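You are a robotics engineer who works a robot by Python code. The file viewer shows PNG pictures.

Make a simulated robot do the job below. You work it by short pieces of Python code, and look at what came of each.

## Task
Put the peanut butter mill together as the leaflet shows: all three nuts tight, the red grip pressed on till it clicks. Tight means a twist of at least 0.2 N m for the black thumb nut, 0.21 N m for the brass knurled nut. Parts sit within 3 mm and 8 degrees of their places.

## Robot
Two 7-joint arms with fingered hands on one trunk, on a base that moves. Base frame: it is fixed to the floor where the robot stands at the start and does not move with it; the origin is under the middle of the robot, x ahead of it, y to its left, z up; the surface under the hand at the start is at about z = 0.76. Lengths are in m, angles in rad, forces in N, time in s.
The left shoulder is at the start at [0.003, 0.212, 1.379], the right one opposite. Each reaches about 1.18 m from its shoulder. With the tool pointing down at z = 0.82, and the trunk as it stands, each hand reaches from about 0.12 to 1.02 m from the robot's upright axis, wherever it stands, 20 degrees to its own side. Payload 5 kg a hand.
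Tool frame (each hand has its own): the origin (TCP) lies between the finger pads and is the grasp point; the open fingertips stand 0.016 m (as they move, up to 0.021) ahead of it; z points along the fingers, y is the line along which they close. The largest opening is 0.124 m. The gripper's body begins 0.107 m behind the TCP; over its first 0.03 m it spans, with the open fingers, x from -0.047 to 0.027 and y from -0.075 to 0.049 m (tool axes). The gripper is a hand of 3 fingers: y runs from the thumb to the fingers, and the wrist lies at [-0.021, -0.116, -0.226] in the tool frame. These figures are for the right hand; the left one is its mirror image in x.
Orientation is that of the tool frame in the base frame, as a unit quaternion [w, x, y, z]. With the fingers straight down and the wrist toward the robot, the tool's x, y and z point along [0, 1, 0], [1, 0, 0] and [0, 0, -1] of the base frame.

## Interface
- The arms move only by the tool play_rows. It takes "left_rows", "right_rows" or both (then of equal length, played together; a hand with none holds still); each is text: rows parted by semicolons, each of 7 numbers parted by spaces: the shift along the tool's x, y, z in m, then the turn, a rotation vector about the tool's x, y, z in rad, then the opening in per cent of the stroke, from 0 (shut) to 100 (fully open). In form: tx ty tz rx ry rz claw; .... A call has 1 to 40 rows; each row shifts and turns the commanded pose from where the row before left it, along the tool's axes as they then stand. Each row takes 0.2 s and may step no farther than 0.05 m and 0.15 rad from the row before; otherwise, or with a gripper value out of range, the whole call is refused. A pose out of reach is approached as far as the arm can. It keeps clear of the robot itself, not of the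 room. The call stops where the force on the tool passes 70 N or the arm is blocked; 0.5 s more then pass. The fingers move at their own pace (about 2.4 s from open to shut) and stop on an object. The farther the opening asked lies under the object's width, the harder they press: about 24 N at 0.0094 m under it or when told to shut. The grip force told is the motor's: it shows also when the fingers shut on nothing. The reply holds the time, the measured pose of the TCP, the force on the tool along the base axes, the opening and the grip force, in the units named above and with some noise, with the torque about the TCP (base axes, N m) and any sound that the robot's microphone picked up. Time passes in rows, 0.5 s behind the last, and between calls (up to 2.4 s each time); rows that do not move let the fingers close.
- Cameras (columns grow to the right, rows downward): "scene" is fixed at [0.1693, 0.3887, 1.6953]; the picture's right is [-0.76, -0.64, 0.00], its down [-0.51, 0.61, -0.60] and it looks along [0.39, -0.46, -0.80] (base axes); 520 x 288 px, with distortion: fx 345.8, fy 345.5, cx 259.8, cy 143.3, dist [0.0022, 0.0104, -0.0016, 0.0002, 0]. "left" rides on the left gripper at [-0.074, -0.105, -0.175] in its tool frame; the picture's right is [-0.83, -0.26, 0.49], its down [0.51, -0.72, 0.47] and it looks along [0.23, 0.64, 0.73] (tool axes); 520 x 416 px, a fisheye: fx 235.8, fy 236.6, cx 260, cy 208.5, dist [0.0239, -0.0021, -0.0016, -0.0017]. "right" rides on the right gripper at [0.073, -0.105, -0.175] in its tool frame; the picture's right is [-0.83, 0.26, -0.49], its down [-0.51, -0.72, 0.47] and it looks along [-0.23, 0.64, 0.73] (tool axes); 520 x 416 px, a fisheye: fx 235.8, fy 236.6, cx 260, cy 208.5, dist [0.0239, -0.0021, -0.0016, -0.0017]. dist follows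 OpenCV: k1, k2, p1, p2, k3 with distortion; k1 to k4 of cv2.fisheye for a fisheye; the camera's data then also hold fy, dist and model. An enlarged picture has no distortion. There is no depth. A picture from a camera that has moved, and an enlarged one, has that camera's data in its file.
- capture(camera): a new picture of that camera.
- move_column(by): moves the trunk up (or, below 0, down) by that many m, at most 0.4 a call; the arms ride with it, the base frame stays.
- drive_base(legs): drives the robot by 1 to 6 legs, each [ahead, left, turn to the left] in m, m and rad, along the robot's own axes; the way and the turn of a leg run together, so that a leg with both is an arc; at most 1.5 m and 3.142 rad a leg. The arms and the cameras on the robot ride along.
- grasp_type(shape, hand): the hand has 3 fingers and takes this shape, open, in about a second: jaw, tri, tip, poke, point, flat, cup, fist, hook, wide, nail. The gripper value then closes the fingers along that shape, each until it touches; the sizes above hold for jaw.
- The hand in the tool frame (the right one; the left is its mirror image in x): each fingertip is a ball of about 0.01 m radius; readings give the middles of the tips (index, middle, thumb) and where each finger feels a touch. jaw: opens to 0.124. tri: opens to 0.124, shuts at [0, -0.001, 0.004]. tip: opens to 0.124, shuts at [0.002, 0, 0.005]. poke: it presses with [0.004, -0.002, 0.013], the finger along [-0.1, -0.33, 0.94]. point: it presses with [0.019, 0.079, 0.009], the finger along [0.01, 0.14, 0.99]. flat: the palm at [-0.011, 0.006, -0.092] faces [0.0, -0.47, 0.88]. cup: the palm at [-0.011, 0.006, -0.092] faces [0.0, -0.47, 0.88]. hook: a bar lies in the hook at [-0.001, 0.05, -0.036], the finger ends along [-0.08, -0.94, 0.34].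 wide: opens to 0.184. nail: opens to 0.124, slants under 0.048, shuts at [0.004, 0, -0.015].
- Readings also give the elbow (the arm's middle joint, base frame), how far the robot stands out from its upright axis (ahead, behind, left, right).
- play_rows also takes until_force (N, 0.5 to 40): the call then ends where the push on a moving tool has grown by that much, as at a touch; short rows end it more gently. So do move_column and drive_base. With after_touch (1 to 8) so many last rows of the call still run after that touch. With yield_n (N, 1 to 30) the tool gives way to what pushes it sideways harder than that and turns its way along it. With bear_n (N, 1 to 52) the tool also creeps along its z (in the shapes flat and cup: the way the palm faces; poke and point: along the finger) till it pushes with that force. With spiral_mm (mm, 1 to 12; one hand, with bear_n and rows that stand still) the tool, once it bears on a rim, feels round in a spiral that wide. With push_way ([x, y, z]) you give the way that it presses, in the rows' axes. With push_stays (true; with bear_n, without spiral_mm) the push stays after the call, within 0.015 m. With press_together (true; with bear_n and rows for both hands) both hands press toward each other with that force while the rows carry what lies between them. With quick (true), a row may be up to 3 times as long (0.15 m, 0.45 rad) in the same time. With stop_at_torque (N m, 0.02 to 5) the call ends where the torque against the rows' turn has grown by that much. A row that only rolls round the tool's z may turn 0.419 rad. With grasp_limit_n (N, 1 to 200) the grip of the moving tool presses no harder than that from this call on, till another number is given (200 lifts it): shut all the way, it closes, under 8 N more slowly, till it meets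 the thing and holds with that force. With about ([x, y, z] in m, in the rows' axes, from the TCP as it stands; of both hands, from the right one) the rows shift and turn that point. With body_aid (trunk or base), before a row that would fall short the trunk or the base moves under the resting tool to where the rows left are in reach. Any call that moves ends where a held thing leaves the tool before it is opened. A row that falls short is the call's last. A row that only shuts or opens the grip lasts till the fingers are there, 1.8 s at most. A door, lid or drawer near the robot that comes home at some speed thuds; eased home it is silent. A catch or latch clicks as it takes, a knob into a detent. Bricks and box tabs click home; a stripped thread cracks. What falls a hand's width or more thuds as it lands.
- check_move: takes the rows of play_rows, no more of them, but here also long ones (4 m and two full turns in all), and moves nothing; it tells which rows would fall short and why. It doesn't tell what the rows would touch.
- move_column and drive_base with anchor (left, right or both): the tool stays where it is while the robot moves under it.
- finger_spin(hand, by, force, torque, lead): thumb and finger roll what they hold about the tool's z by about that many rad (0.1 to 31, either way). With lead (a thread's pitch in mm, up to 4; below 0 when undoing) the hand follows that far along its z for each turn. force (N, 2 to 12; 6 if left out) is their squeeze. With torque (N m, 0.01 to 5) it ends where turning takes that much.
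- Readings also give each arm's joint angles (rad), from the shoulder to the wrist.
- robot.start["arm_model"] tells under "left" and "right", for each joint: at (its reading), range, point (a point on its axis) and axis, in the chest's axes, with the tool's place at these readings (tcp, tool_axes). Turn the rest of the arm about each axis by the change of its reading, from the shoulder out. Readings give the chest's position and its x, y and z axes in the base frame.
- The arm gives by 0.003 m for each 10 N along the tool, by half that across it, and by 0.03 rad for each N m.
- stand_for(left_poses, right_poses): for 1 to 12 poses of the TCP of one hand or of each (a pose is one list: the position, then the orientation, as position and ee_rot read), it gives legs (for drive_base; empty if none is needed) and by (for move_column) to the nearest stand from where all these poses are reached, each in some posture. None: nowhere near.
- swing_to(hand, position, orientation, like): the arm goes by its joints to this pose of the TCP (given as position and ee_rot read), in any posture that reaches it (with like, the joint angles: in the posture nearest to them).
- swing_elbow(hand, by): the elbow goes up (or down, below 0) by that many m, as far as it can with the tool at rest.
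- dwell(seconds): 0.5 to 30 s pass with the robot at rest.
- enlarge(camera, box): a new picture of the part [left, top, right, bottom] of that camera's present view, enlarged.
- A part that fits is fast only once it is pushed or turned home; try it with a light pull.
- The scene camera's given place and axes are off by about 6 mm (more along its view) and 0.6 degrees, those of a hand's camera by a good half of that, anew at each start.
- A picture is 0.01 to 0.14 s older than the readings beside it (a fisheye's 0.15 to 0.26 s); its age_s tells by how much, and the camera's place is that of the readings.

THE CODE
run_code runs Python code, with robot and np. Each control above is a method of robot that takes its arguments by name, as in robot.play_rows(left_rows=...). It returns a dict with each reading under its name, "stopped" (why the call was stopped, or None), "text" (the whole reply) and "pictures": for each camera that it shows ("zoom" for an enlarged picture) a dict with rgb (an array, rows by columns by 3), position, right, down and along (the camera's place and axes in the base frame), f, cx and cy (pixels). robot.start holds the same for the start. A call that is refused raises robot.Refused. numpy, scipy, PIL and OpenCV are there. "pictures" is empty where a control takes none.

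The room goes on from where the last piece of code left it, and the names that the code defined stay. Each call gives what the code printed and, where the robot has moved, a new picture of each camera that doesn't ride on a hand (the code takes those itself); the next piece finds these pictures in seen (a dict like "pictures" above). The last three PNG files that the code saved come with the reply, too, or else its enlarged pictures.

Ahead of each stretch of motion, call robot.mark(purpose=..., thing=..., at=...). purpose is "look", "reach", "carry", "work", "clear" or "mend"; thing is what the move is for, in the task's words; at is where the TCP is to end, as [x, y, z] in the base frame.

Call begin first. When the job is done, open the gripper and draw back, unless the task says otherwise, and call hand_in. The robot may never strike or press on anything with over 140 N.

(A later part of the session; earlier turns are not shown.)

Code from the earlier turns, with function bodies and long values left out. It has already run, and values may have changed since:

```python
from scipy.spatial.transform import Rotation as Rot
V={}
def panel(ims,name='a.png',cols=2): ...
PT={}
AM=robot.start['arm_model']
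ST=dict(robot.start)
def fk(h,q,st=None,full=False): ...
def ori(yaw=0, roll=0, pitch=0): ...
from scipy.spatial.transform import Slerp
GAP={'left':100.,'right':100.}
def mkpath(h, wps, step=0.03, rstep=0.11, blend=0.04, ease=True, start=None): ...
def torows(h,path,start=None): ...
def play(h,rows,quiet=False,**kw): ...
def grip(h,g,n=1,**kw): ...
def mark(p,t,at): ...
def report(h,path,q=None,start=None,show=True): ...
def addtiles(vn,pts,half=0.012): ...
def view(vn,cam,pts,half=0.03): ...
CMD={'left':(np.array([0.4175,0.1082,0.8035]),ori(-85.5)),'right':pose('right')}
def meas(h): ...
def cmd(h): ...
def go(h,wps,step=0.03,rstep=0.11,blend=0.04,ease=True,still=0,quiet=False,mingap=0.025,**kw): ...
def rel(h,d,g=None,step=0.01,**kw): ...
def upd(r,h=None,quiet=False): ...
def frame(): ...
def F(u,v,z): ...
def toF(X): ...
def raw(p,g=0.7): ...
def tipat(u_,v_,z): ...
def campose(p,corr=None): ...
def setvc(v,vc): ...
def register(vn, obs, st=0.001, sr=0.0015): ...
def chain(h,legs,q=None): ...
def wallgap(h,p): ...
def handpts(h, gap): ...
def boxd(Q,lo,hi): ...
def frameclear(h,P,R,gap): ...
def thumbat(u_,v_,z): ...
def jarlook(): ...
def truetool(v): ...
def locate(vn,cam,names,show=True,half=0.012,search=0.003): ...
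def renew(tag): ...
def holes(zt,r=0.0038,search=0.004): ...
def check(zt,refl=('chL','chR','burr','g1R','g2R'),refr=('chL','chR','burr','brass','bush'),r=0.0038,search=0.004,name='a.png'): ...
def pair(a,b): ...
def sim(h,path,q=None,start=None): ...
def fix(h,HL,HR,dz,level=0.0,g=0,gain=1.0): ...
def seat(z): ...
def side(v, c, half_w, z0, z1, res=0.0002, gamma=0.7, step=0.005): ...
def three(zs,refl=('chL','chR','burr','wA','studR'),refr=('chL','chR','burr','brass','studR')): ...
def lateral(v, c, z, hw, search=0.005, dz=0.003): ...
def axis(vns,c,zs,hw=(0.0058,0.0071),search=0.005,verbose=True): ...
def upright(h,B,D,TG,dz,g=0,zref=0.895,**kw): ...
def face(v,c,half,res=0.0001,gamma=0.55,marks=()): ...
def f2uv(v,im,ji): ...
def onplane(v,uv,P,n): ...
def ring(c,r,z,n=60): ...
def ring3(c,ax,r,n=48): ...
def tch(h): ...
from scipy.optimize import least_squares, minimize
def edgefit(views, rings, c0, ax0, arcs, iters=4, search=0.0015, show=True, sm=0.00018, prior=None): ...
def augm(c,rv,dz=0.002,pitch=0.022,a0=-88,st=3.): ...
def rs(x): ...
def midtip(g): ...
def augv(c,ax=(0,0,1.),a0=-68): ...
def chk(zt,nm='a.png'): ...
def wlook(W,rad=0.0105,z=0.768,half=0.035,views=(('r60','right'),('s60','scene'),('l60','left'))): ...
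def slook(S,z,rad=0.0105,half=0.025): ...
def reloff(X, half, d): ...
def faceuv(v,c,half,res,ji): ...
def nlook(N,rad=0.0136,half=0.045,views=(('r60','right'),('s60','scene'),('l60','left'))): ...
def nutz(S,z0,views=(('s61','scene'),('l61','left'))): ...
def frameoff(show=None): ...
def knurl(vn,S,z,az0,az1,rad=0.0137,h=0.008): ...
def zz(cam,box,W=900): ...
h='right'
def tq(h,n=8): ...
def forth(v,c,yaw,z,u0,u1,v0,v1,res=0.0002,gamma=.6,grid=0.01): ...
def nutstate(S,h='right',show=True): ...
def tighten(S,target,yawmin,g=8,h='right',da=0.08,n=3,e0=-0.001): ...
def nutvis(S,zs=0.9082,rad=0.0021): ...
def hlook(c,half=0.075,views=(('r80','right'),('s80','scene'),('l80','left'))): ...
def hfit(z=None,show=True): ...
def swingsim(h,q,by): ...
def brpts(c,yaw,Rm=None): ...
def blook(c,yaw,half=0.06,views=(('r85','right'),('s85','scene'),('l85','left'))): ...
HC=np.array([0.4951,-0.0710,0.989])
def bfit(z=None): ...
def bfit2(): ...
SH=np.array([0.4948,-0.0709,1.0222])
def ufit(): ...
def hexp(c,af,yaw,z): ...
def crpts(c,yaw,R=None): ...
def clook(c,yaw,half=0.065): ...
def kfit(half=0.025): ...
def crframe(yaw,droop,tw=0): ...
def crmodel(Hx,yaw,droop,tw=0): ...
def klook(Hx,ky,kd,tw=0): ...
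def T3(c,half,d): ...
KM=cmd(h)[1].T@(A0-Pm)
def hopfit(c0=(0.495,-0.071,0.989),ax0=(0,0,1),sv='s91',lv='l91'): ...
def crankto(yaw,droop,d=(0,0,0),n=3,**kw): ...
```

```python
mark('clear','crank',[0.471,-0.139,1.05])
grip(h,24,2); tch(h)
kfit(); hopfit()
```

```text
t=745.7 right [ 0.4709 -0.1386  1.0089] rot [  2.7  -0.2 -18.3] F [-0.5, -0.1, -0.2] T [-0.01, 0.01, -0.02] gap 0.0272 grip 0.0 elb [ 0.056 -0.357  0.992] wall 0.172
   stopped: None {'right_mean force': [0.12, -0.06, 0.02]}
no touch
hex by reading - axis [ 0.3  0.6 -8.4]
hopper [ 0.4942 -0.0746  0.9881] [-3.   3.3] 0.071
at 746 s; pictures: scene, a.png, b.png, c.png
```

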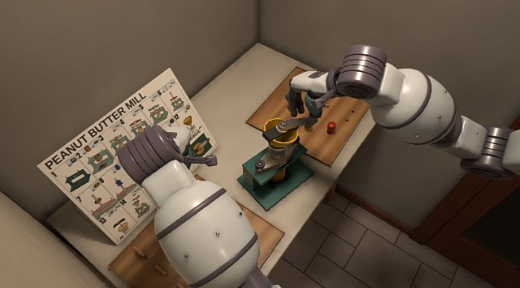

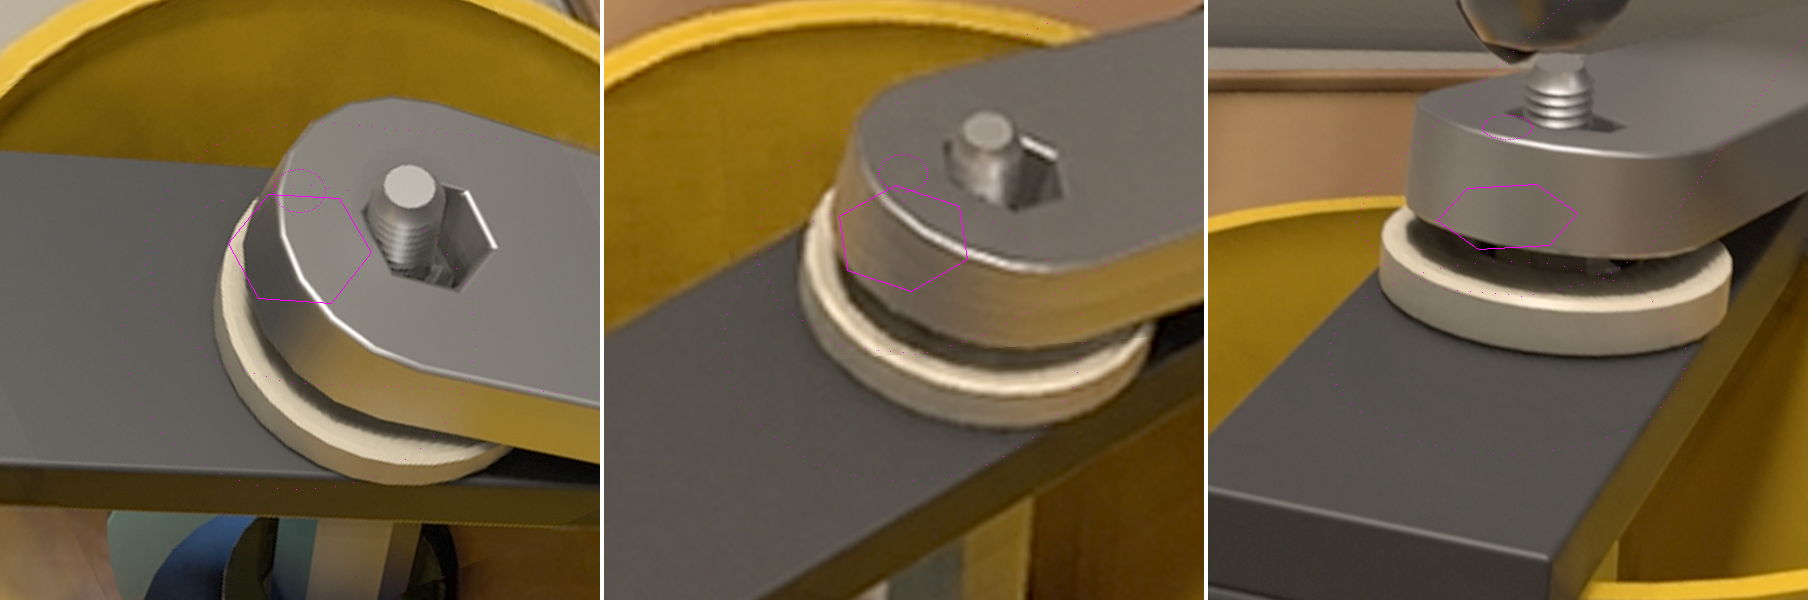

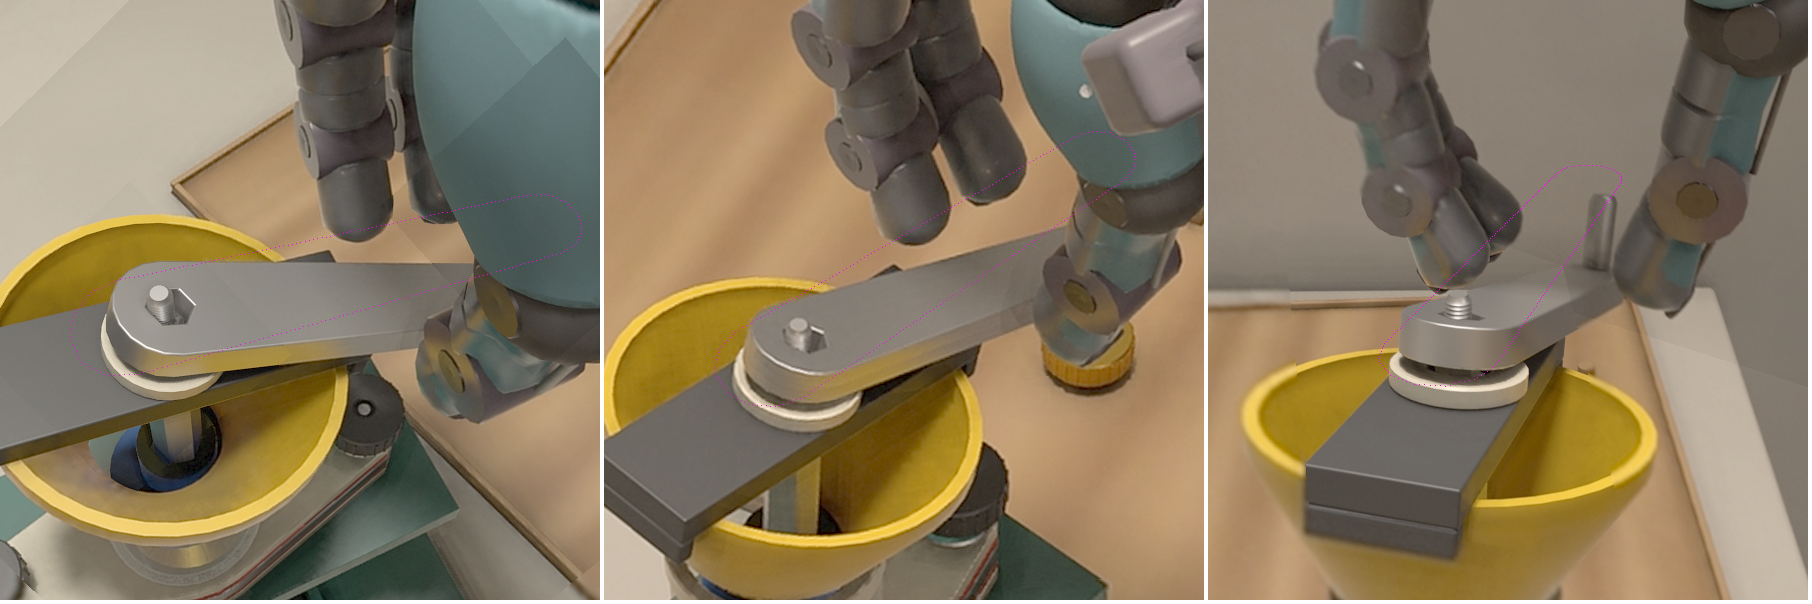

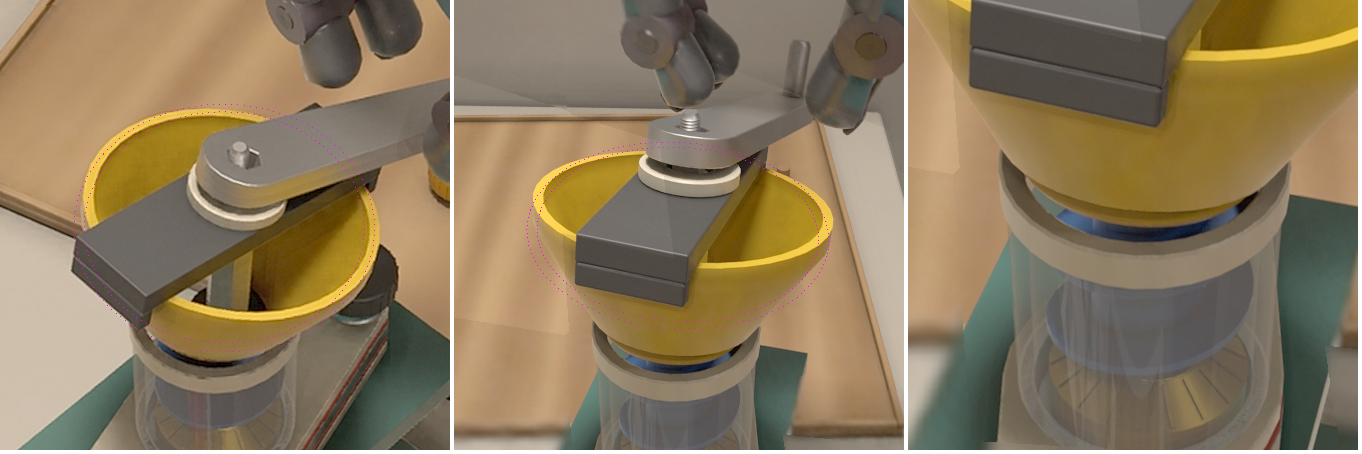

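```python
def RL(al,roll=0,pitch=-90): return ori(al,0,pitch)@Rot.from_euler('z',roll,degrees=True).as_matrix()
HANDM=[[(0.001,0.022,0.005,.011),(0.004,0.034,-0.018,.014),(0.008,0.046,-0.048,.014),(0.012,0.035,-0.105,.016)],
       [(0,-0.023,0.003,.011),(0,-0.034,-0.02,.014),(0,-0.048,-0.055,.017),(0,-0.045,-0.11,.026)],
       [(-0.013,0,-0.06,.011),(-0.015,0.02,-0.045,.013),(-0.02,0.048,-0.055,.014),(-0.018,0.035,-0.105,.016)],
       [(-0.01,0.02,-0.125,.033),(-0.015,-0.06,-0.165,.04),(-0.018,-0.085,-0.19,.055),(-0.021,-0.116,-0.226,.075)],
       [(0.073,-0.105,-0.175,.02),(0.03,-0.116,-0.21,.02)]]
def spheres(h,P,R,elbow=None):
    S=[]; sg=1 if h=='right' else -1
    for ch in HANDM:
        a=np.array(ch,float); t=np.linspace(0,len(a)-1,4*(len(a)-1)+1); b=np.stack([np.interp(t,range(len(a)),a[:,i]) for i in range(4)],1); b[:,0]*=sg
        S.append(np.c_[P+b[:,:3]@R.T,b[:,3]])
    if elbow is not None:
        w=P+R@np.array([-0.021*sg,-0.116,-0.226]); t=np.linspace(0.1,1,10)[:,None]; S.append(np.c_[w+(elbow-w)*t,np.interp(t[:,0],[0.1,.3,.6,1],[.06,.092,.075,.085])])
    return np.vstack(S)
def gap2(A,B):
    d=np.linalg.norm(A[:,None,:3]-B[None,:,:3],axis=2)-A[:,None,3]-B[None,:,3]; i,j=np.unravel_index(d.argmin(),d.shape); return round(float(d[i,j]),3),A[i,:3].round(3),B[j,:3].round(3)
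def millgap(A):
    # hopper, chamber, frame top as solids; returns the smallest gap
    r=np.hypot(A[:,0]-HC[0],A[:,1]-HC[1]); zz=np.linspace(0.89,0.997,25); rr=np.interp(zz,[0.89,0.95,0.984,0.997],[0.027,0.027,0.046,0.046])
    g=np.min(np.hypot(np.maximum(r[:,None]-rr,0),A[:,2:3]-zz),1)-A[:,3]
    f=np.array([toF(p) for p in A[:,:3]]); g2=np.linalg.norm(np.maximum(np.abs(f-[0.003,0,0.835])-[0.047,0.092,0.075],0),axis=1)-A[:,3]
    return round(float(g.min()),3),round(float(g2.min()),3),round(float((A[:,2]-A[:,3])[A[:,0]+A[:,3]>0.37].min()-0.77),3)
al=-22; PLf=F(0,-0.074,1.008); RLf=RL(al); PLf=PLf-RLf@[0,0,0.004]
PL0,RL0=cmd('left'); print(PL0,meas('left')[0])
pre=PLf-RLf@[0,0,0.06]+[0,0,-0.015]
wpsL=[([0.50,0.10,1.02],ori(-40,0,-25),30),([0.40,0.0,1.0],ori(-32,0,-65),30),(pre,RL(al,12),30),(PLf,RLf,10)]
p=mkpath('left',wpsL,start=cmd('left')); o=sim('left',p,start=cmd('left')); report('left',p,start=cmd('left'))
for (P_,R_,g),(q,pts) in list(zip(p,o))[::2]+[(p[-1],o[-1])]:
    A=spheres('left',P_,R_,pts[3]); print(P_.round(3),q.round(2),pts[3].round(3),'wall %.3f'%(wallgap('left',pts[3])[0]-.092),'mill',millgap(A))
AL=spheres('left',PLf,RLf,o[-1][1][3])
for yw in(-30,-10,10,30):
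    print('nut yaw',yw,gap2(AL,spheres('right',np.r_[SH[:2],1.026],ori(yw),np.array([0.08,-0.35,1.02]))))
for yw in(0,15,30):
    print('pick brass',yw,gap2(AL,spheres('right',np.array([0.529,-0.291,0.783]),ori(yw),np.array([0.0,-0.45,1.0]))))
    print('press grip',yw,gap2(AL,spheres('right',F(0,-0.1,1.05),ori(yw),np.array([0.05,-0.42,1.02]))))
```

```text
[0.6   0.155 0.98 ] [0.6011 0.1572 0.9794]
  sim: rows 19 elbow gap -0.060 wrist gap 0.136 joint margin 0.48 end elbow [-0.031  0.276  0.936] q [ 0.43  0.22 -0.88  1.51  0.89  0.78 -0.65]
[0.59  0.15  0.984] [ 0.76  0.23 -0.17  1.46  0.68 -1.46 -0.5 ] [0.11  0.303 1.027] wall 0.048 mill (0.166, 0.138, 0.199)
[0.546 0.125 1.002] [ 0.6   0.22 -0.1   1.7   0.72 -1.37 -0.47] [0.05  0.299 0.981] wall 0.049 mill (0.131, 0.123, 0.212)
[0.499 0.096 1.016] [ 0.43  0.22 -0.08  1.89  0.78 -1.19 -0.45] [-0.02   0.3    0.946] wall 0.044 mill (0.099, 0.114, 0.222)
[0.468 0.068 1.014] [ 0.28  0.22 -0.1   1.99  0.82 -0.91 -0.48] [-0.09   0.299  0.923] wall 0.041 mill (0.074, 0.091, 0.216)
[0.438 0.038 1.008] [ 0.14  0.22 -0.16  2.03  0.89 -0.6  -0.59] [-0.155  0.297  0.912] wall 0.039 mill (0.054, 0.078, 0.207)
[0.413 0.007 1.002] [ 0.07  0.3  -0.32  2.01  1.13 -0.19 -0.82] [-0.189  0.331  0.918] wall 0.003 mill (0.046, 0.08, 0.198)
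[ 0.407 -0.038  0.998] [ 0.21  0.48 -0.68  1.91  1.11  0.32 -0.8 ] [-0.132  0.397  0.948] wall -0.060 mill (0.031, 0.072, 0.183)
[ 0.417 -0.089  0.995] [ 0.31  0.4  -0.84  1.75  0.9   0.59 -0.76] [-0.089  0.362  0.942] wall -0.022 mill (0.023, 0.057, 0.167)
[ 0.446 -0.129  0.999] [ 0.39  0.29 -0.89  1.58  0.83  0.76 -0.71] [-0.052  0.308  0.936] wall 0.034 mill (0.017, 0.041, 0.159)
[ 0.479 -0.143  1.008] [ 0.43  0.22 -0.88  1.51  0.89  0.78 -0.65] [-0.031  0.276  0.936] wall 0.067 mill (0.014, 0.035, 0.138)
[ 0.479 -0.143  1.008] [ 0.43  0.22 -0.88  1.51  0.89  0.78 -0.65] [-0.031  0.276  0.936] wall 0.067 mill (0.014, 0.035, 0.138)
nut yaw -30 (0.029, array([ 0.436, -0.104,  1.056]), array([ 0.459, -0.05 ,  1.064]))
nut yaw -10 (0.015, array([ 0.436, -0.104,  1.056]), array([ 0.454, -0.064,  1.064]))
nut yaw 10 (0.003, array([ 0.436, -0.104,  1.056]), array([ 0.454, -0.078,  1.064]))
nut yaw 30 (-0.002, array([ 0.436, -0.104,  1.056]), array([ 0.456, -0.093,  1.072]))
pick brass 0 (0.057, array([ 0.444, -0.129,  0.967]), array([ 0.424, -0.218,  0.958]))
press grip 0 (0.006, array([ 0.461, -0.14 ,  1.042]), array([ 0.456, -0.17 ,  1.047]))
pick brass 15 (0.089, array([ 0.444, -0.129,  0.967]), array([ 0.409, -0.248,  0.958]))
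press grip 15 (0.006, array([ 0.483, -0.146,  1.03 ]), array([ 0.5  , -0.163,  1.045]))
pick brass 30 (0.122, array([ 0.444, -0.129,  0.967]), array([ 0.402, -0.28 ,  0.958]))
press grip 30 (0.002, array([ 0.483, -0.146,  1.03 ]), array([ 0.497, -0.158,  1.045]))
at 746 s; pictures: none, as the robot has not moved
```

```python
qL0=np.array(ST['left_joint angles'])
def ikq2(h,P,R,q0,q2=0.24):
    rg=np.array(AM[h]['range'])
    def f(q):
        p,r=fk(h,q); return np.r_[(p-P)*10,Rot.from_matrix(r@R.T).as_rotvec()*2,(q[1]-q2)*0.2,(q-q0)*0.001]
    s=least_squares(f,q0,bounds=(rg[:,0]+.03,rg[:,1]-.03)); return s.x,np.abs(f(s.x)[:6]).max()
for al in(-10,-20,-30):
    RLf=RL(al); PLf=F(0,-0.084,1.008)-RLf@[0,0,0.004]
    q,e=ikq2('left',PLf,RLf,np.array([0.43,0.22,-0.88,1.51,0.89,0.78,-0.65])); el=fk('left',q,full=True)[2][3]
    AL=spheres('left',PLf,RLf,el)
    print(al,q.round(2),round(e,4),el.round(3),millgap(AL),[gap2(AL,spheres('right',np.r_[SH[:2],1.026],ori(yw),np.array([0.08,-0.35,1.02])))[0] for yw in(-45,-30,-15,0,15,30)])
al=-15; Rpre=RL(al,19); Ppre=F(-0.005,-0.085,0.992)-Rpre@[0,0,0.06]
qp,e=ikq2('left',Ppre,Rpre,q); print(qp.round(2),e)
dP=PL0-fk('left',qL0)[0]; dR=RL0@fk('left',qL0)[1].T
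for t in np.linspace(0,1,11):
    qq=qL0+(qp-qL0)*t; P_,R_,pts,_=fk('left',qq,full=True); A=spheres('left',P_,R_,pts[3])
    print(round(t,1),P_.round(3),R_[:,2].round(2),pts[3].round(3),millgap(A))
```

```text
-10 [ 0.6   0.24 -1.18  1.48  1.3   1.11 -1.04] 0.0 [0.031 0.28  0.966] (0.027, 0.035, 0.167) [0.038, 0.042, 0.041, 0.03, 0.021, 0.016]
-20 [ 0.49  0.24 -0.99  1.5   1.03  0.87 -0.77] 0.0 [-0.008  0.283  0.947] (0.025, 0.035, 0.16) [0.041, 0.041, 0.03, 0.02, 0.011, 0.006]
-30 [ 0.45  0.24 -0.87  1.49  0.74  0.73 -0.42] 0.0 [-0.023  0.285  0.941] (0.019, 0.034, 0.073) [0.034, 0.03, 0.02, 0.01, 0.001, -0.003]
[ 0.28  0.24 -0.81  1.65  0.69  0.66 -0.91] 4.826895504973478e-07
0.0 [0.601 0.156 0.98 ] [-0. -0. -1.] [0.123 0.303 1.038] (0.176, 0.144, 0.194)
0.1 [0.62  0.121 0.958] [ 0.16 -0.02 -0.99] [0.105 0.301 1.021] (0.152, 0.118, 0.172)
0.2 [0.631 0.084 0.943] [ 0.32 -0.04 -0.95] [0.085 0.299 1.006] (0.12, 0.097, 0.154)
0.3 [0.634 0.045 0.934] [ 0.47 -0.08 -0.88] [0.065 0.297 0.991] (0.084, 0.066, 0.142)
0.4 [0.628 0.006 0.931] [ 0.6  -0.13 -0.79] [0.044 0.296 0.977] (0.045, 0.033, 0.136)
0.5 [ 0.612 -0.031  0.933] [ 0.71 -0.18 -0.68] [0.022 0.294 0.964] (0.01, 0.01, 0.136)
0.6 [ 0.588 -0.066  0.939] [ 0.8  -0.22 -0.56] [-0.001  0.292  0.952] (-0.013, 0.004, 0.139)
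0.7 [ 0.555 -0.095  0.949] [ 0.87 -0.26 -0.42] [-0.025  0.291  0.942] (-0.018, 0.007, 0.118)
0.8 [ 0.515 -0.118  0.962] [ 0.92 -0.29 -0.28] [-0.049  0.289  0.933] (-0.014, 0.01, 0.09)
0.9 [ 0.469 -0.133  0.977] [ 0.95 -0.29 -0.13] [-0.074  0.288  0.925] (0.013, 0.021, 0.154)
1.0 [ 0.418 -0.139  0.992] [ 0.97 -0.26 -0.  ] [-0.099  0.287  0.918] (0.04, 0.049, 0.158)
at 746 s; pictures: none, as the robot has not moved
```

```python
BN=np.array(PT['brass']); CMD[h]=(meas(h)[0],ori(-18.3,2.7))
for yw in(10,20):
    Rn=ori(yw); Pn=np.array([BN[0],BN[1],0.783])
    wpsR=[(cmd(h)[0]+[0,0,0.04],None,26),([0.50,-0.235,1.03],ori(0),34),(Pn+[0,0,0.17],Rn,50)]
    report(h,mkpath(h,wpsR,start=cmd(h)),start=cmd(h))
    report(h,mkpath(h,wpsR+[(Pn,Rn,24)],start=cmd(h)),start=cmd(h))
AR=spheres('right',Pn+[0,0,0.17],Rn,np.array([0.0,-0.47,1.03]))
def qpath(qm,n=24):
    t=np.linspace(0,1,n)[:,None]; return (1-t)**2*qL0+2*t*(1-t)*qm+t*t*qp
def cost(x):
    qm=np.r_[x[0],0.235,x[1:]]; c=0; Ps=[]
    for qq in qpath(qm,14):
        P_,R_,pts,_=fk('left',qq,full=True); A=spheres('left',P_,R_,pts[3]); Ps.append(P_)
        r=np.hypot(A[:,0]-HC[0],A[:,1]-HC[1]); g=np.min(np.hypot(np.maximum(r-0.052,0),np.maximum(A[:,2]-1.025,0))-A[:,3])
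        c+=1e3*max(0,0.04-g)**2+1e3*max(0,0.038-(wallgap('left',pts[3])[0]-.092))**2+1e3*max(0,0.96-P_[2])**2
    return c+np.linalg.norm(np.diff(Ps,axis=0),axis=1).sum()+0.02*np.sum((qm-(qL0+qp)/2)**2)
from scipy.optimize import minimize
s=minimize(cost,np.array([0.1,-0.35,2.1,0.68,-0.4,-0.65]),method='Nelder-Mead',options=dict(maxfev=600)); qm=np.r_[s.x[0],0.235,s.x[1:]]; print(qm.round(2),s.fun)
Q=qpath(qm,25); pathL=[]
for i,qq in enumerate(Q):
    P_,R_,pts,_=fk('left',qq,full=True); A=spheres('left',P_,R_,pts[3]); pathL.append((P_+dP,dR@R_,30))
    if i%3==0: print(i,P_.round(3),R_[:,2].round(2),qq.round(2),pts[3].round(3),millgap(A),gap2(A,AR)[0])
o=sim('left',pathL[1:],start=cmd('left')); print([round(wallgap('left',p_[3])[0]-.092,3) for _,p_ in o]); print(o[-1][0].round(2))
print(robot.check_move(left_rows='; '.join(torows('left',pathL[1:],cmd('left'))))['text'])
```

```text
sim: rows 10 elbow gap 0.059 wrist gap 0.208 joint margin 0.18 end elbow [ 0.025 -0.466  1.029] q [ 0.6   0.55 -0.32  1.71  0.57 -1.35  0.19]
  sim: rows 15 elbow gap 0.062 wrist gap 0.208 joint margin 0.18 end elbow [-0.01  -0.436  0.991] q [ 0.49  0.48 -0.37  1.48  0.49 -1.04  0.12]
  sim: rows 10 elbow gap 0.049 wrist gap 0.189 joint margin 0.18 end elbow [ 0.028 -0.476  1.038] q [ 0.62  0.58 -0.33  1.67  0.71 -1.31  0.01]
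  sim: rows 15 elbow gap 0.051 wrist gap 0.189 joint margin 0.18 end elbow [-0.004 -0.444  0.999] q [ 0.51  0.5  -0.37  1.44  0.65 -1.02 -0.11]
[-0.11  0.24 -0.13  2.75  0.21 -0.79 -0.1 ] 0.5965627016889987
0 [0.601 0.156 0.98 ] [-0. -0. -1.] [ 0.8   0.23 -0.19  1.4   0.67 -1.48 -0.51] [0.123 0.303 1.038] (0.176, 0.144, 0.194) 0.364
3 [0.56  0.125 0.979] [ 0.23 -0.02 -0.97] [ 0.59  0.23 -0.19  1.7   0.57 -1.29 -0.42] [0.046 0.303 0.98 ] (0.129, 0.111, 0.191) 0.331
6 [0.517 0.088 1.002] [ 0.44 -0.08 -0.89] [ 0.43  0.23 -0.21  1.92  0.5  -1.09 -0.38] [-0.023  0.302  0.945] (0.088, 0.101, 0.209) 0.298
9 [0.477 0.044 1.035] [ 0.62 -0.16 -0.77] [ 0.3   0.24 -0.25  2.07  0.46 -0.86 -0.37] [-0.079  0.301  0.926] (0.061, 0.102, 0.238) 0.253
12 [ 0.443 -0.003  1.068] [ 0.75 -0.26 -0.6 ] [ 0.22  0.24 -0.32  2.13  0.45 -0.6  -0.4 ] [-0.119  0.299  0.917] (0.063, 0.131, 0.268) 0.204
15 [ 0.419 -0.05   1.09 ] [ 0.83 -0.35 -0.42] [ 0.17  0.24 -0.4   2.13  0.46 -0.32 -0.47] [-0.141  0.297  0.913] (0.071, 0.153, 0.285) 0.162
18 [ 0.406 -0.093  1.09 ] [ 0.88 -0.4  -0.25] [ 0.17  0.24 -0.52  2.04  0.51 -0.02 -0.58] [-0.145  0.294  0.912] (0.073, 0.152, 0.274) 0.123
21 [ 0.405 -0.127  1.06 ] [ 0.92 -0.37 -0.1 ] [ 0.2   0.24 -0.65  1.88  0.59  0.31 -0.73] [-0.131  0.29   0.913] (0.056, 0.118, 0.233) 0.097
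24 [ 0.418 -0.139  0.992] [ 0.97 -0.26 -0.  ] [ 0.28  0.24 -0.81  1.65  0.69  0.66 -0.91] [-0.099  0.287  0.918] (0.04, 0.049, 0.158) 0.117
[np.float64(0.049), np.float64(0.049), np.float64(0.051), np.float64(0.05), np.float64(0.049), np.float64(0.048), np.float64(0.047), np.float64(0.046), np.float64(0.046), np.float64(0.046), np.float64(0.046), np.float64(0.046), np.float64(0.046), np.float64(0.046), np.float64(0.044), np.float64(0.043), np.float64(0.042), np.float64(0.043), np.float64(0.046), np.float64(0.052), np.float64(0.055), np.float64(0.057), np.float64(0.059), np.float64(0.061)]
[ 0.26  0.22 -0.78  1.65  0.63  0.64 -0.87]
every row is in reach
left fingertips at the last pose, as now bent (base frame): [[0.421, -0.15, 1.019], [0.367, -0.112, 0.993], [0.425, -0.13, 0.966]]
at 746 s; pictures: scene
```

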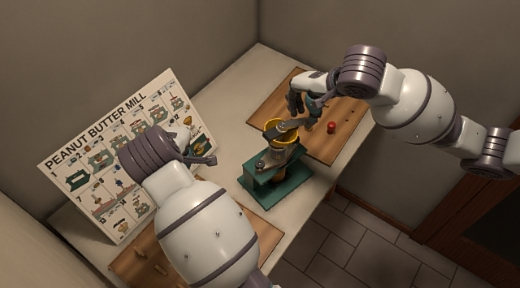

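```python
Rn=ori(18); Pn=np.array([BN[0],BN[1],0.783])-Rn@np.array([0.001,-0.0005,0])
mark('reach','brass knurled nut',Pn)
wpsR=[(cmd(h)[0]+[0,0,0.04],None,26),([0.50,-0.235,1.03],ori(0),40),(Pn+[0,0,0.16],Rn,70)]
go(h,wpsR,step=[0.012,0.03,0.03],blend=[0.012,0.03],quiet=True)
upd(robot.grasp_type(shape='tip',hand='right'),h); GAP[h]=100
Hx=np.array([0.4905,-0.080,1.018]); ky,kd=-19,19
klook(Hx,ky,kd)
```

```text
t=749.7 right [ 0.5286 -0.2917  0.942 ] rot [ 0.   0.  17.8] F [-0.8, -0.4, -0.2] T [0.0, 0.0, 0.01] gap 0.1171 grip 0.0 elb [ 0.022 -0.474  1.033] wall 0.050
hex in tool [213.2  28.5 -76. ]
at 761 s; pictures: scene, a.png, b.png
```

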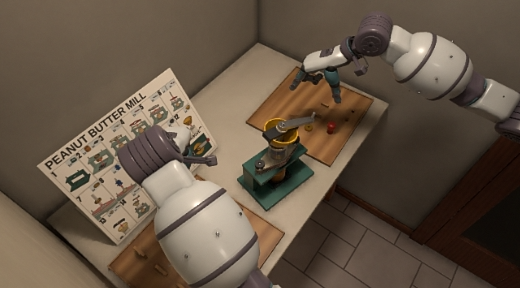

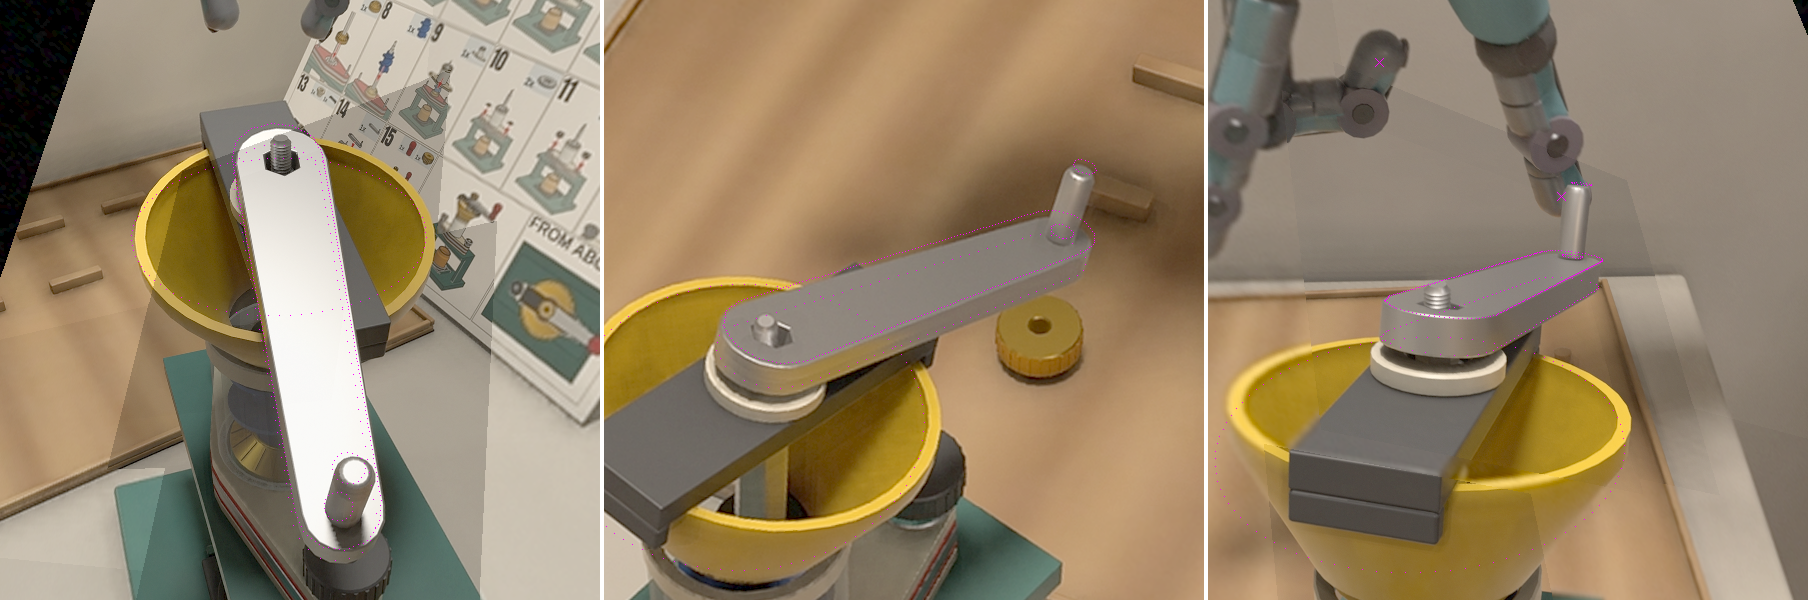

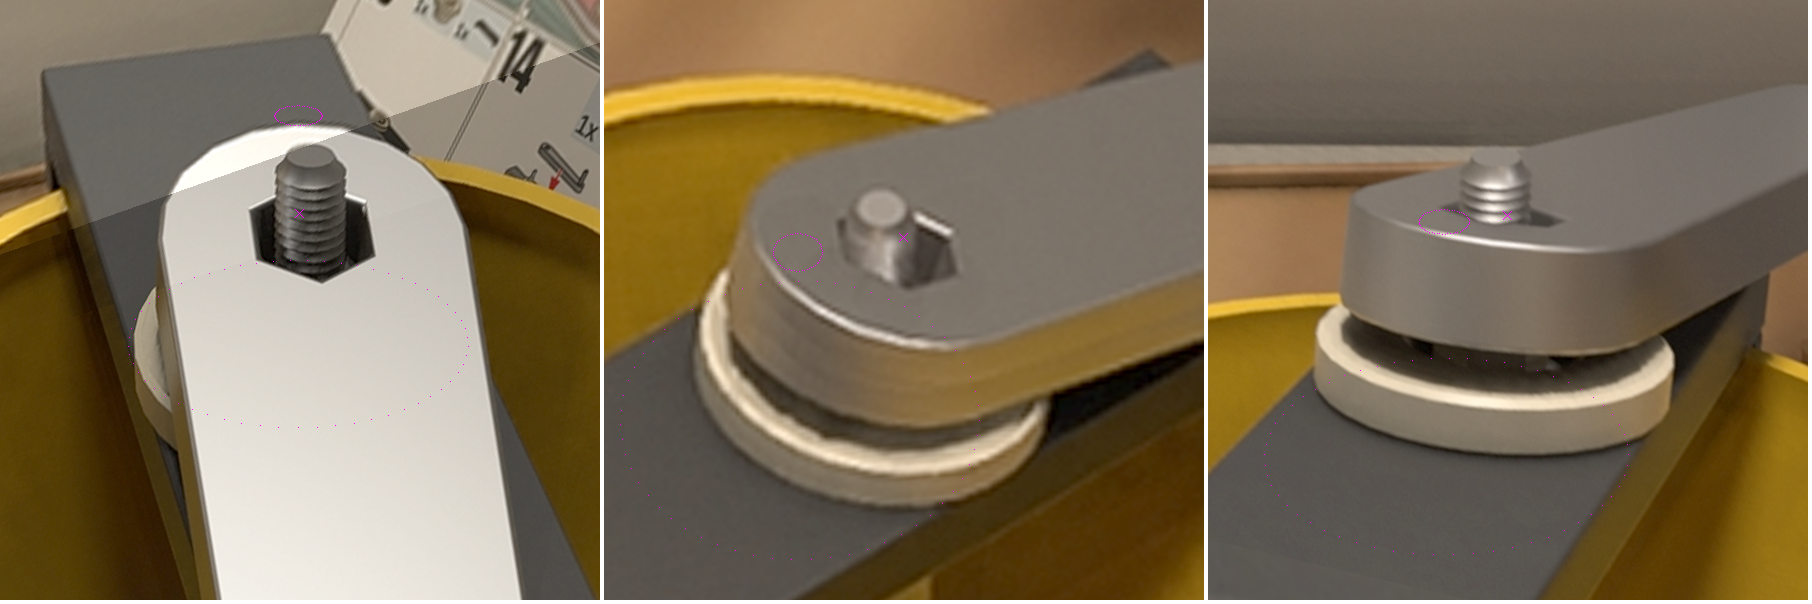

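```python
Hx=np.array([0.4913,-0.0797,1.0172]); ky,kd=-19,18.5; Rk=crframe(ky,kd)
TL=np.array([-0.001,-0.001,0.0045]); al=-17; Rg=RL(al,kd); Gk=Hx+Rk@[-0.081,0,0.0042]; PgL=Gk-Rg@TL; print(Gk.round(4),PgL.round(4))
Ppre=PgL-Rg@[0,0,0.05]; qp,e=ikq2('left',Ppre,Rg,qp); print(qp.round(2),e)
qm2=qm.copy(); qm2[3]=2.68; qm2[0]=-0.15
tt=np.cumsum([.4,.8]+[1]*20+[.8,.4]); tt=(tt/tt[-1])[:,None]; Q=(1-tt)**2*qL0+2*tt*(1-tt)*qm2+tt*tt*qp
CMD['left']=(meas('left')[0],RL0); dP=meas('left')[0]-fk('left',qL0)[0]; pathL=[]; AR=spheres('right',*meas('right'),np.array(ST['right_elbow']))
for qq,t in zip(Q,tt[:,0]):
    P_,R_,pts,_=fk('left',qq,full=True); pathL.append((P_+dP*(1-t),Rot.from_rotvec(Rot.from_matrix(dR).as_rotvec()*(1-t)).as_matrix()@R_,30-7*t))
    A=spheres('left',P_,R_,pts[3])
    if len(pathL)%3==0: print(P_.round(3),qq[5].round(2),millgap(A),gap2(A,AR)[0])
report('left',pathL,start=cmd('left'))
mark('reach','crank',PgL)
r=play('left',torows('left',pathL[:14],cmd('left'))); CMD['left']=pathL[13][:2]
print((meas('left')[0]-cmd('left')[0]).round(4),ST['left_joint angles'],Q[13].round(2))
report('left',pathL[14:],start=cmd('left'))
```

```text
[ 0.4667 -0.1511  0.9875] [ 0.4626 -0.1492  0.9888]
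[ 0.26  0.24 -0.78  1.65  0.6   0.64 -0.81] 2.377783086874624e-07
[0.566 0.134 0.964] -1.34 (0.137, 0.112, 0.177) 0.342
[0.519 0.099 0.972] -1.12 (0.09, 0.084, 0.18) 0.309
[0.478 0.055 0.999] -0.88 (0.055, 0.073, 0.203) 0.261
[0.444 0.007 1.03 ] -0.61 (0.043, 0.095, 0.231) 0.211
[ 0.421 -0.042  1.053] -0.31 (0.044, 0.118, 0.25) 0.167
[ 0.408 -0.088  1.057] 0.02 (0.046, 0.12, 0.242) 0.125
[ 0.407 -0.124  1.03 ] 0.37 (0.041, 0.091, 0.203) 0.102
[ 0.415 -0.135  0.989] 0.64 (0.041, 0.048, 0.155) 0.114
  sim: rows 24 elbow gap 0.044 wrist gap 0.147 joint margin 0.40 end elbow [-0.115  0.279  0.913] q [ 0.24  0.22 -0.75  1.65  0.56  0.62 -0.78]
t=764.3 left [ 0.4279 -0.0265  1.0487] rot [ -1.6 -58.8 -35.3] F [0.3, -0.1, -0.3] T [0.03, 0.0, 0.0] gap 0.0328 grip 0.0 elb [-0.152  0.29   0.909] wall 0.046
[ 0.0004 -0.001   0.0009] [0.15, 0.222, -0.356, 2.11, 0.431, -0.424, -0.426] [ 0.15  0.24 -0.37  2.11  0.42 -0.41 -0.41]
  sim: rows 10 elbow gap 0.045 wrist gap 0.274 joint margin 0.41 end elbow [-0.115  0.279  0.913] q [ 0.24  0.22 -0.75  1.66  0.57  0.62 -0.79]
at 765 s; pictures: scene
```

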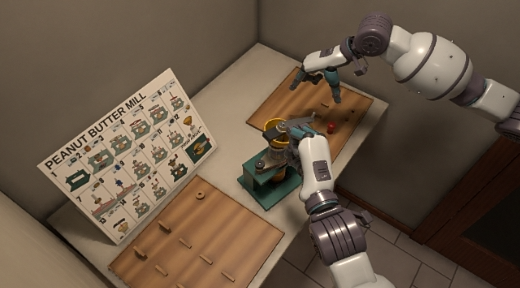

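```python
r=play('left',torows('left',pathL[14:]+[pathL[-1]]*2,cmd('left'))); CMD['left']=pathL[-1][:2]
print((meas('left')[0]-cmd('left')[0]).round(4),Rot.from_matrix(meas('left')[1]@cmd('left')[1].T).as_rotvec(degrees=True).round(2),ST['left_joint angles'])
def plook(Hx,ky,kd,s=0.081,half=0.05):
    Pm,Rm=meas('left'); TW=Pm+np.array(ST['left_fingertips'])@Rm.T; Rk=crframe(ky,kd); G=Hx+Rk@[-s,0,0.0042]; m=Hx+Rk@[-0.065,-0.01,0.004]
    for vn,cam in(('r93','right'),('s93','scene'),('l93','left')):
        view(vn,cam,[m,HC],0.08); addtiles(vn,[Hx,G,TW[0],TW[2]],0.022)
    panel([face(V[k],m,half+.02,res=(half+.02)/300,marks=crmodel(Hx,ky,kd)+[TW[0],TW[2],G]) for k in('r93','s93','l93')],'a.png',3)
    print('pinch point in left tool',(Rm.T@(G-Pm)*1000).round(1))
plook(Hx,ky,kd)
```

```text
t=769.1 left [ 0.4152 -0.1347  0.9903] rot [  1.  -91.  -27.4] F [0.5, -0.1, 0.1] T [0.02, 0.01, -0.02] gap 0.0292 grip 0.0 elb [-0.144  0.244  0.908] wall 0.092
   stopped: None {'left_mean force': [0.45, 0.26, -0.47]}
[ 0.0004 -0.0002  0.0015] [-0.32  0.23  0.14] [0.171, 0.14, -0.635, 1.655, 0.319, 0.574, -0.6]
pinch point in left tool [-1.5 -2.3 54.1]
at 780 s; pictures: scene, a.png
```

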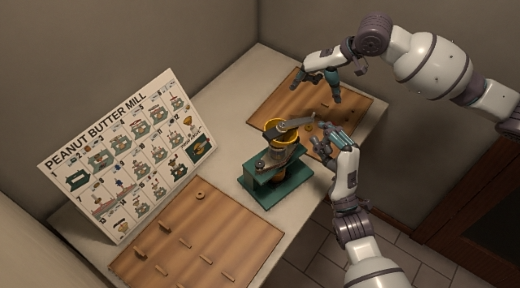

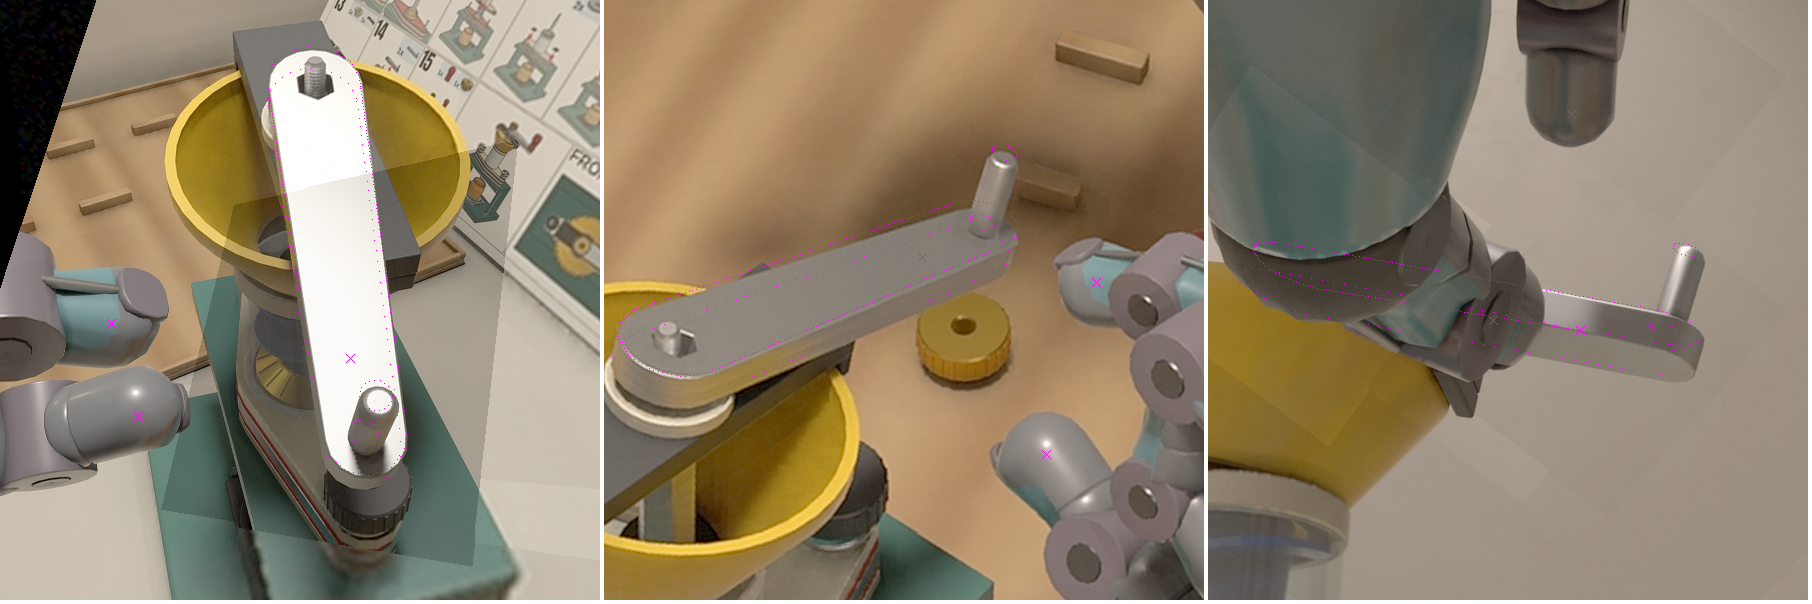

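```python
P,R=cmd('left')
go('left',[(PgL+[0,0,-0.001],R,21)],step=0.008,still=2,until_force=3); tch('left')
plook(Hx,ky,kd,half=0.03)
```

```text
t=784.8 left [ 0.4629 -0.1499  0.9899] rot [  1.  -90.8 -27.4] F [-0.5, -0.2, 0.4] T [0.0, 0.0, 0.01] gap 0.0269 grip 0.0 elb [-0.102  0.223  0.906] wall 0.116
   stopped: None {'left_mean force': [-0.04, 0.02, -0.23]}
   meas-cmd mm [ 0.3 -0.7  2.1] deg [-0.29  0.46  0.17]
no touch
pinch point in left tool [-0.7 -2.2  4. ]
at 796 s; pictures: scene, a.png
```

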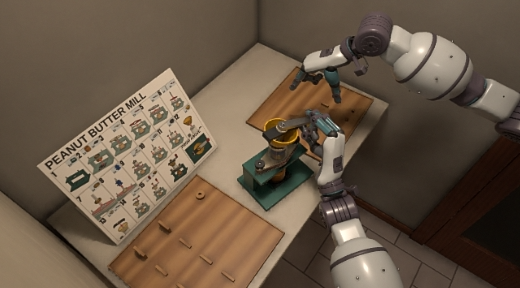

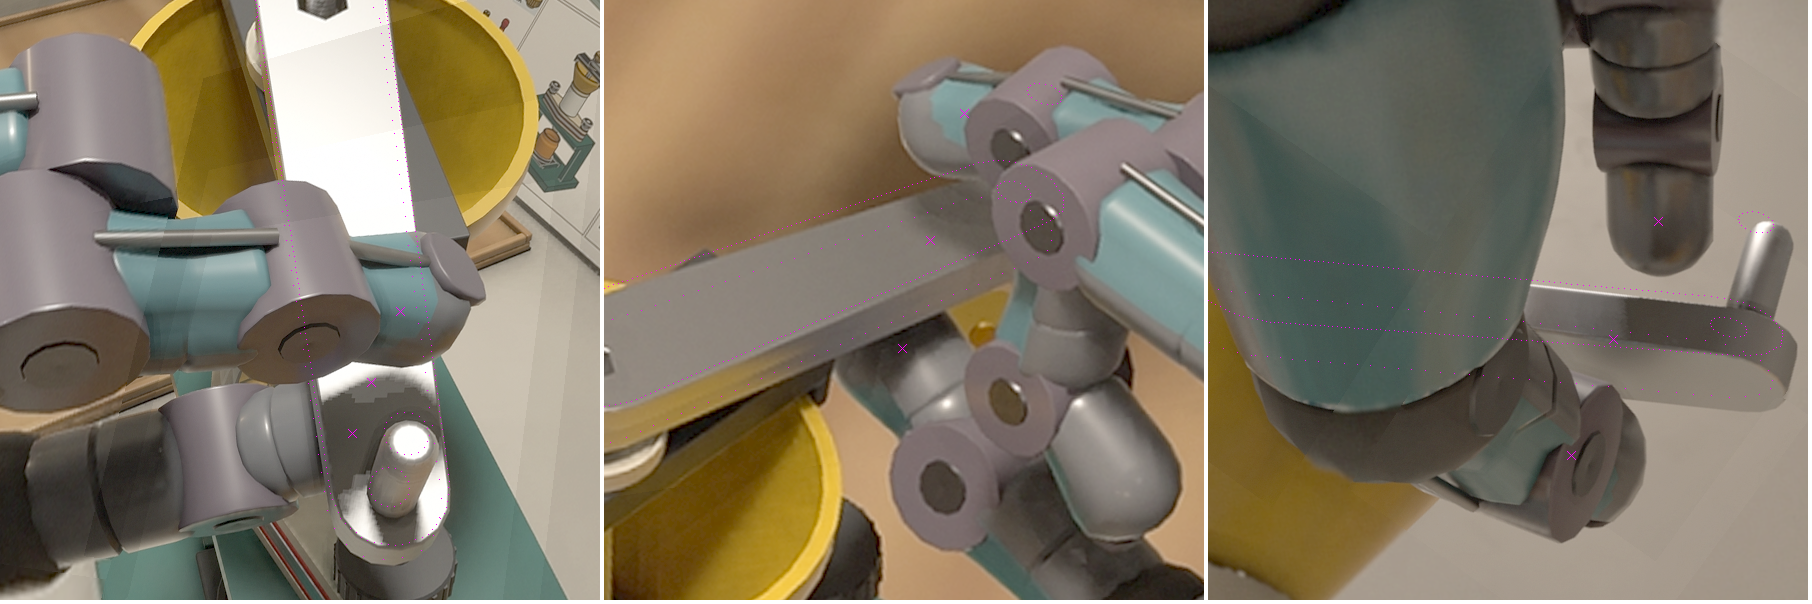

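```python
play('left',['0 -0.0008 0 0 0 0 14'],quiet=True,grasp_limit_n=8); CMD['left']=(cmd('left')[0]+cmd('left')[1]@[0,-0.0008,0],cmd('left')[1])
grip('left',0,2); tch('left')
def quick(X,half,marks=(),cams=('right','scene','left'),name='a.png',gamma=.6):
    ims=[]
    for cam in cams:
        vn=cam[0]+'q'; view(vn,cam,[X],half); ims.append(face(V[vn],X,half,res=half/300,marks=marks,gamma=gamma))
    panel(ims,name,3)
quick(Hx+Rk@[-0.045,0,0.005],0.07,crmodel(Hx,ky,kd))
```

```text
t=800.6 left [ 0.4641 -0.1493  0.9876] rot [  1.1 -90.9 -27.3] F [-0.6, 0.6, -0.1] T [0.0, 0.02, -0.01] gap 0.0062 grip 7.7 elb [-0.1    0.224  0.912] wall 0.115
   stopped: None {'left_mean force': [0.15, 0.1, 0.08], 'left_touch': [[-0.0034, 0.0019, 0.0054], None, [0.0001, -0.0071, 0.0034]]}
tips [[-0.0035, 0.0094, 0.0045], [0.0132, -0.0047, -0.0668], [-0.0003, -0.0146, 0.0028]] rel [[0.1, -7.5, 0.9], None, [0.4, 7.5, 0.6]]
at 804 s; pictures: scene, a.png
```

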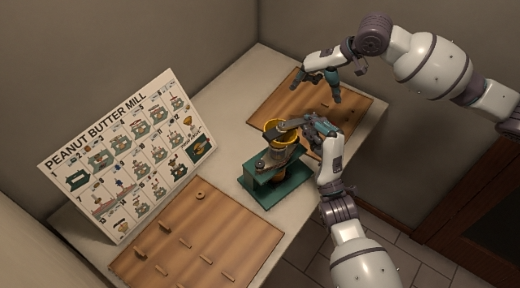

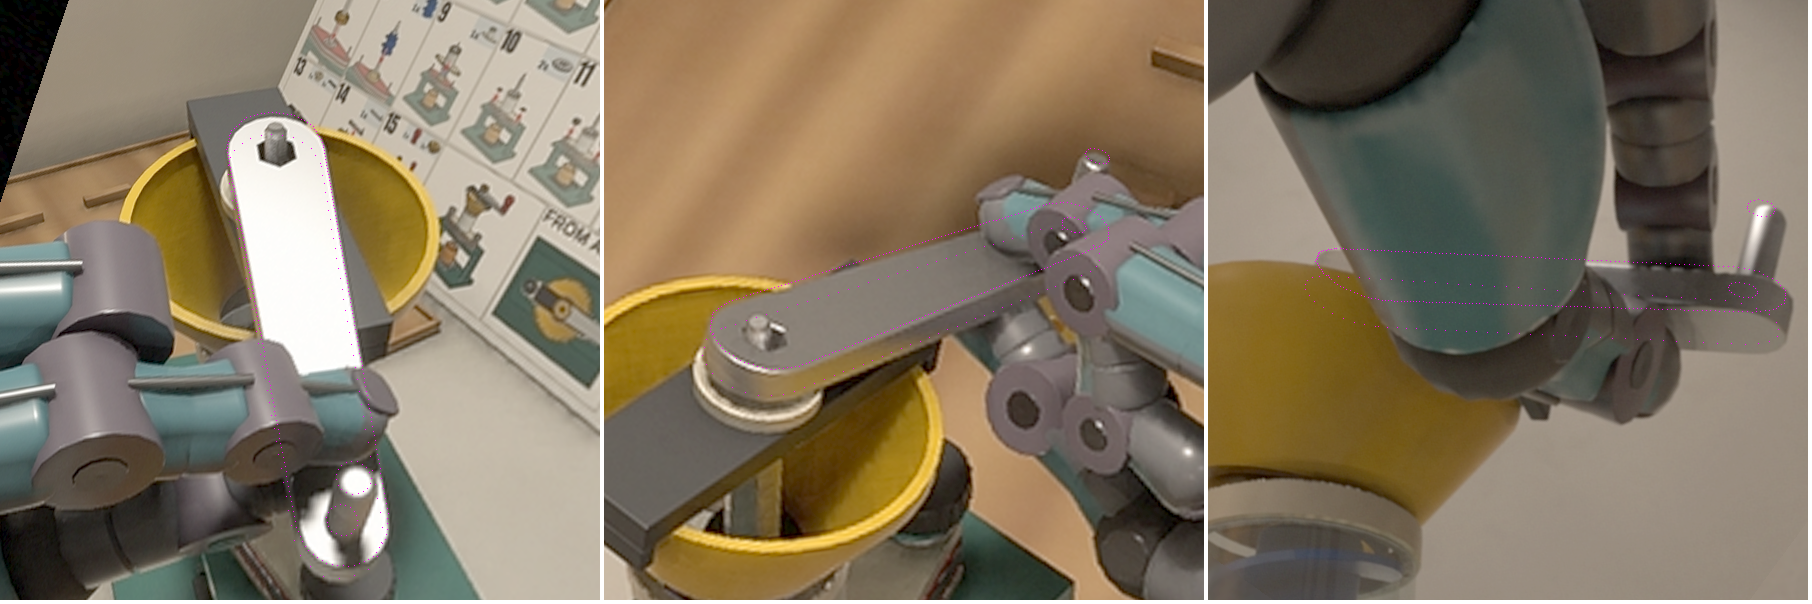

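```python
Pm,Rm=meas('left'); CMD['left']=(Pm,cmd('left')[1]); R=cmd('left')[1]
A0=Hx+Rk@[0,0,0.0042]; KL=R.T@(A0-Pm); print(KL.round(4))
A1=np.array([SH[0],SH[1],1.0105]); wps=[]
for t in np.linspace(0,1,7)[1:]:
    Rt=RL(al+5*t,kd*(1-t)); wps.append((A0+(A1-A0)*t-Rt@KL,Rt,0))
mark('mend','crank',wps[-1][0])
go('left',wps,step=0.004,rstep=0.035,blend=0.0,still=3,grasp_limit_n=5); tch('left')
mk=[ring(SH,.002,SH[2]),ring(SH,.015,1.0005),ring(HC,.045,HC[2],100),crpts(np.r_[SH[:2],1.012],-14)]
quick(np.r_[SH[:2],0.995]+[-0.005,-0.025,0],0.075,mk); quick(np.r_[SH[:2],1.008],0.025,mk,('right','scene'),'b.png')
```

```text
[0.0801 0.0002 0.0057]
t=808.0 left [ 0.4726 -0.1487  1.0118] rot [ -9.3 -89.5  -9.4] F [0.1, 0.2, -1.4] T [-0.04, 0.02, 0.02] gap 0.004 grip 5.1 elb [-0.107  0.171  0.908] wall 0.168
   stopped: None {'left_mean force': [0.37, 0.25, -1.11], 'left_touch': [[-0.0038, 0.0036, 0.0049], None, [-0.0002, -0.0068, 0.0036]]}
   meas-cmd mm [ 0.  -0.7  1.5] deg [0.07 0.16 0.12]
tips [[-0.0034, 0.0102, 0.0049], [0.011, -0.003, -0.07], [0.0005, -0.0151, 0.004]] rel [[-0.4, -6.6, 0.0], None, [-0.7, 8.3, -0.4]]
at 815 s; pictures: scene, a.png, b.png
```

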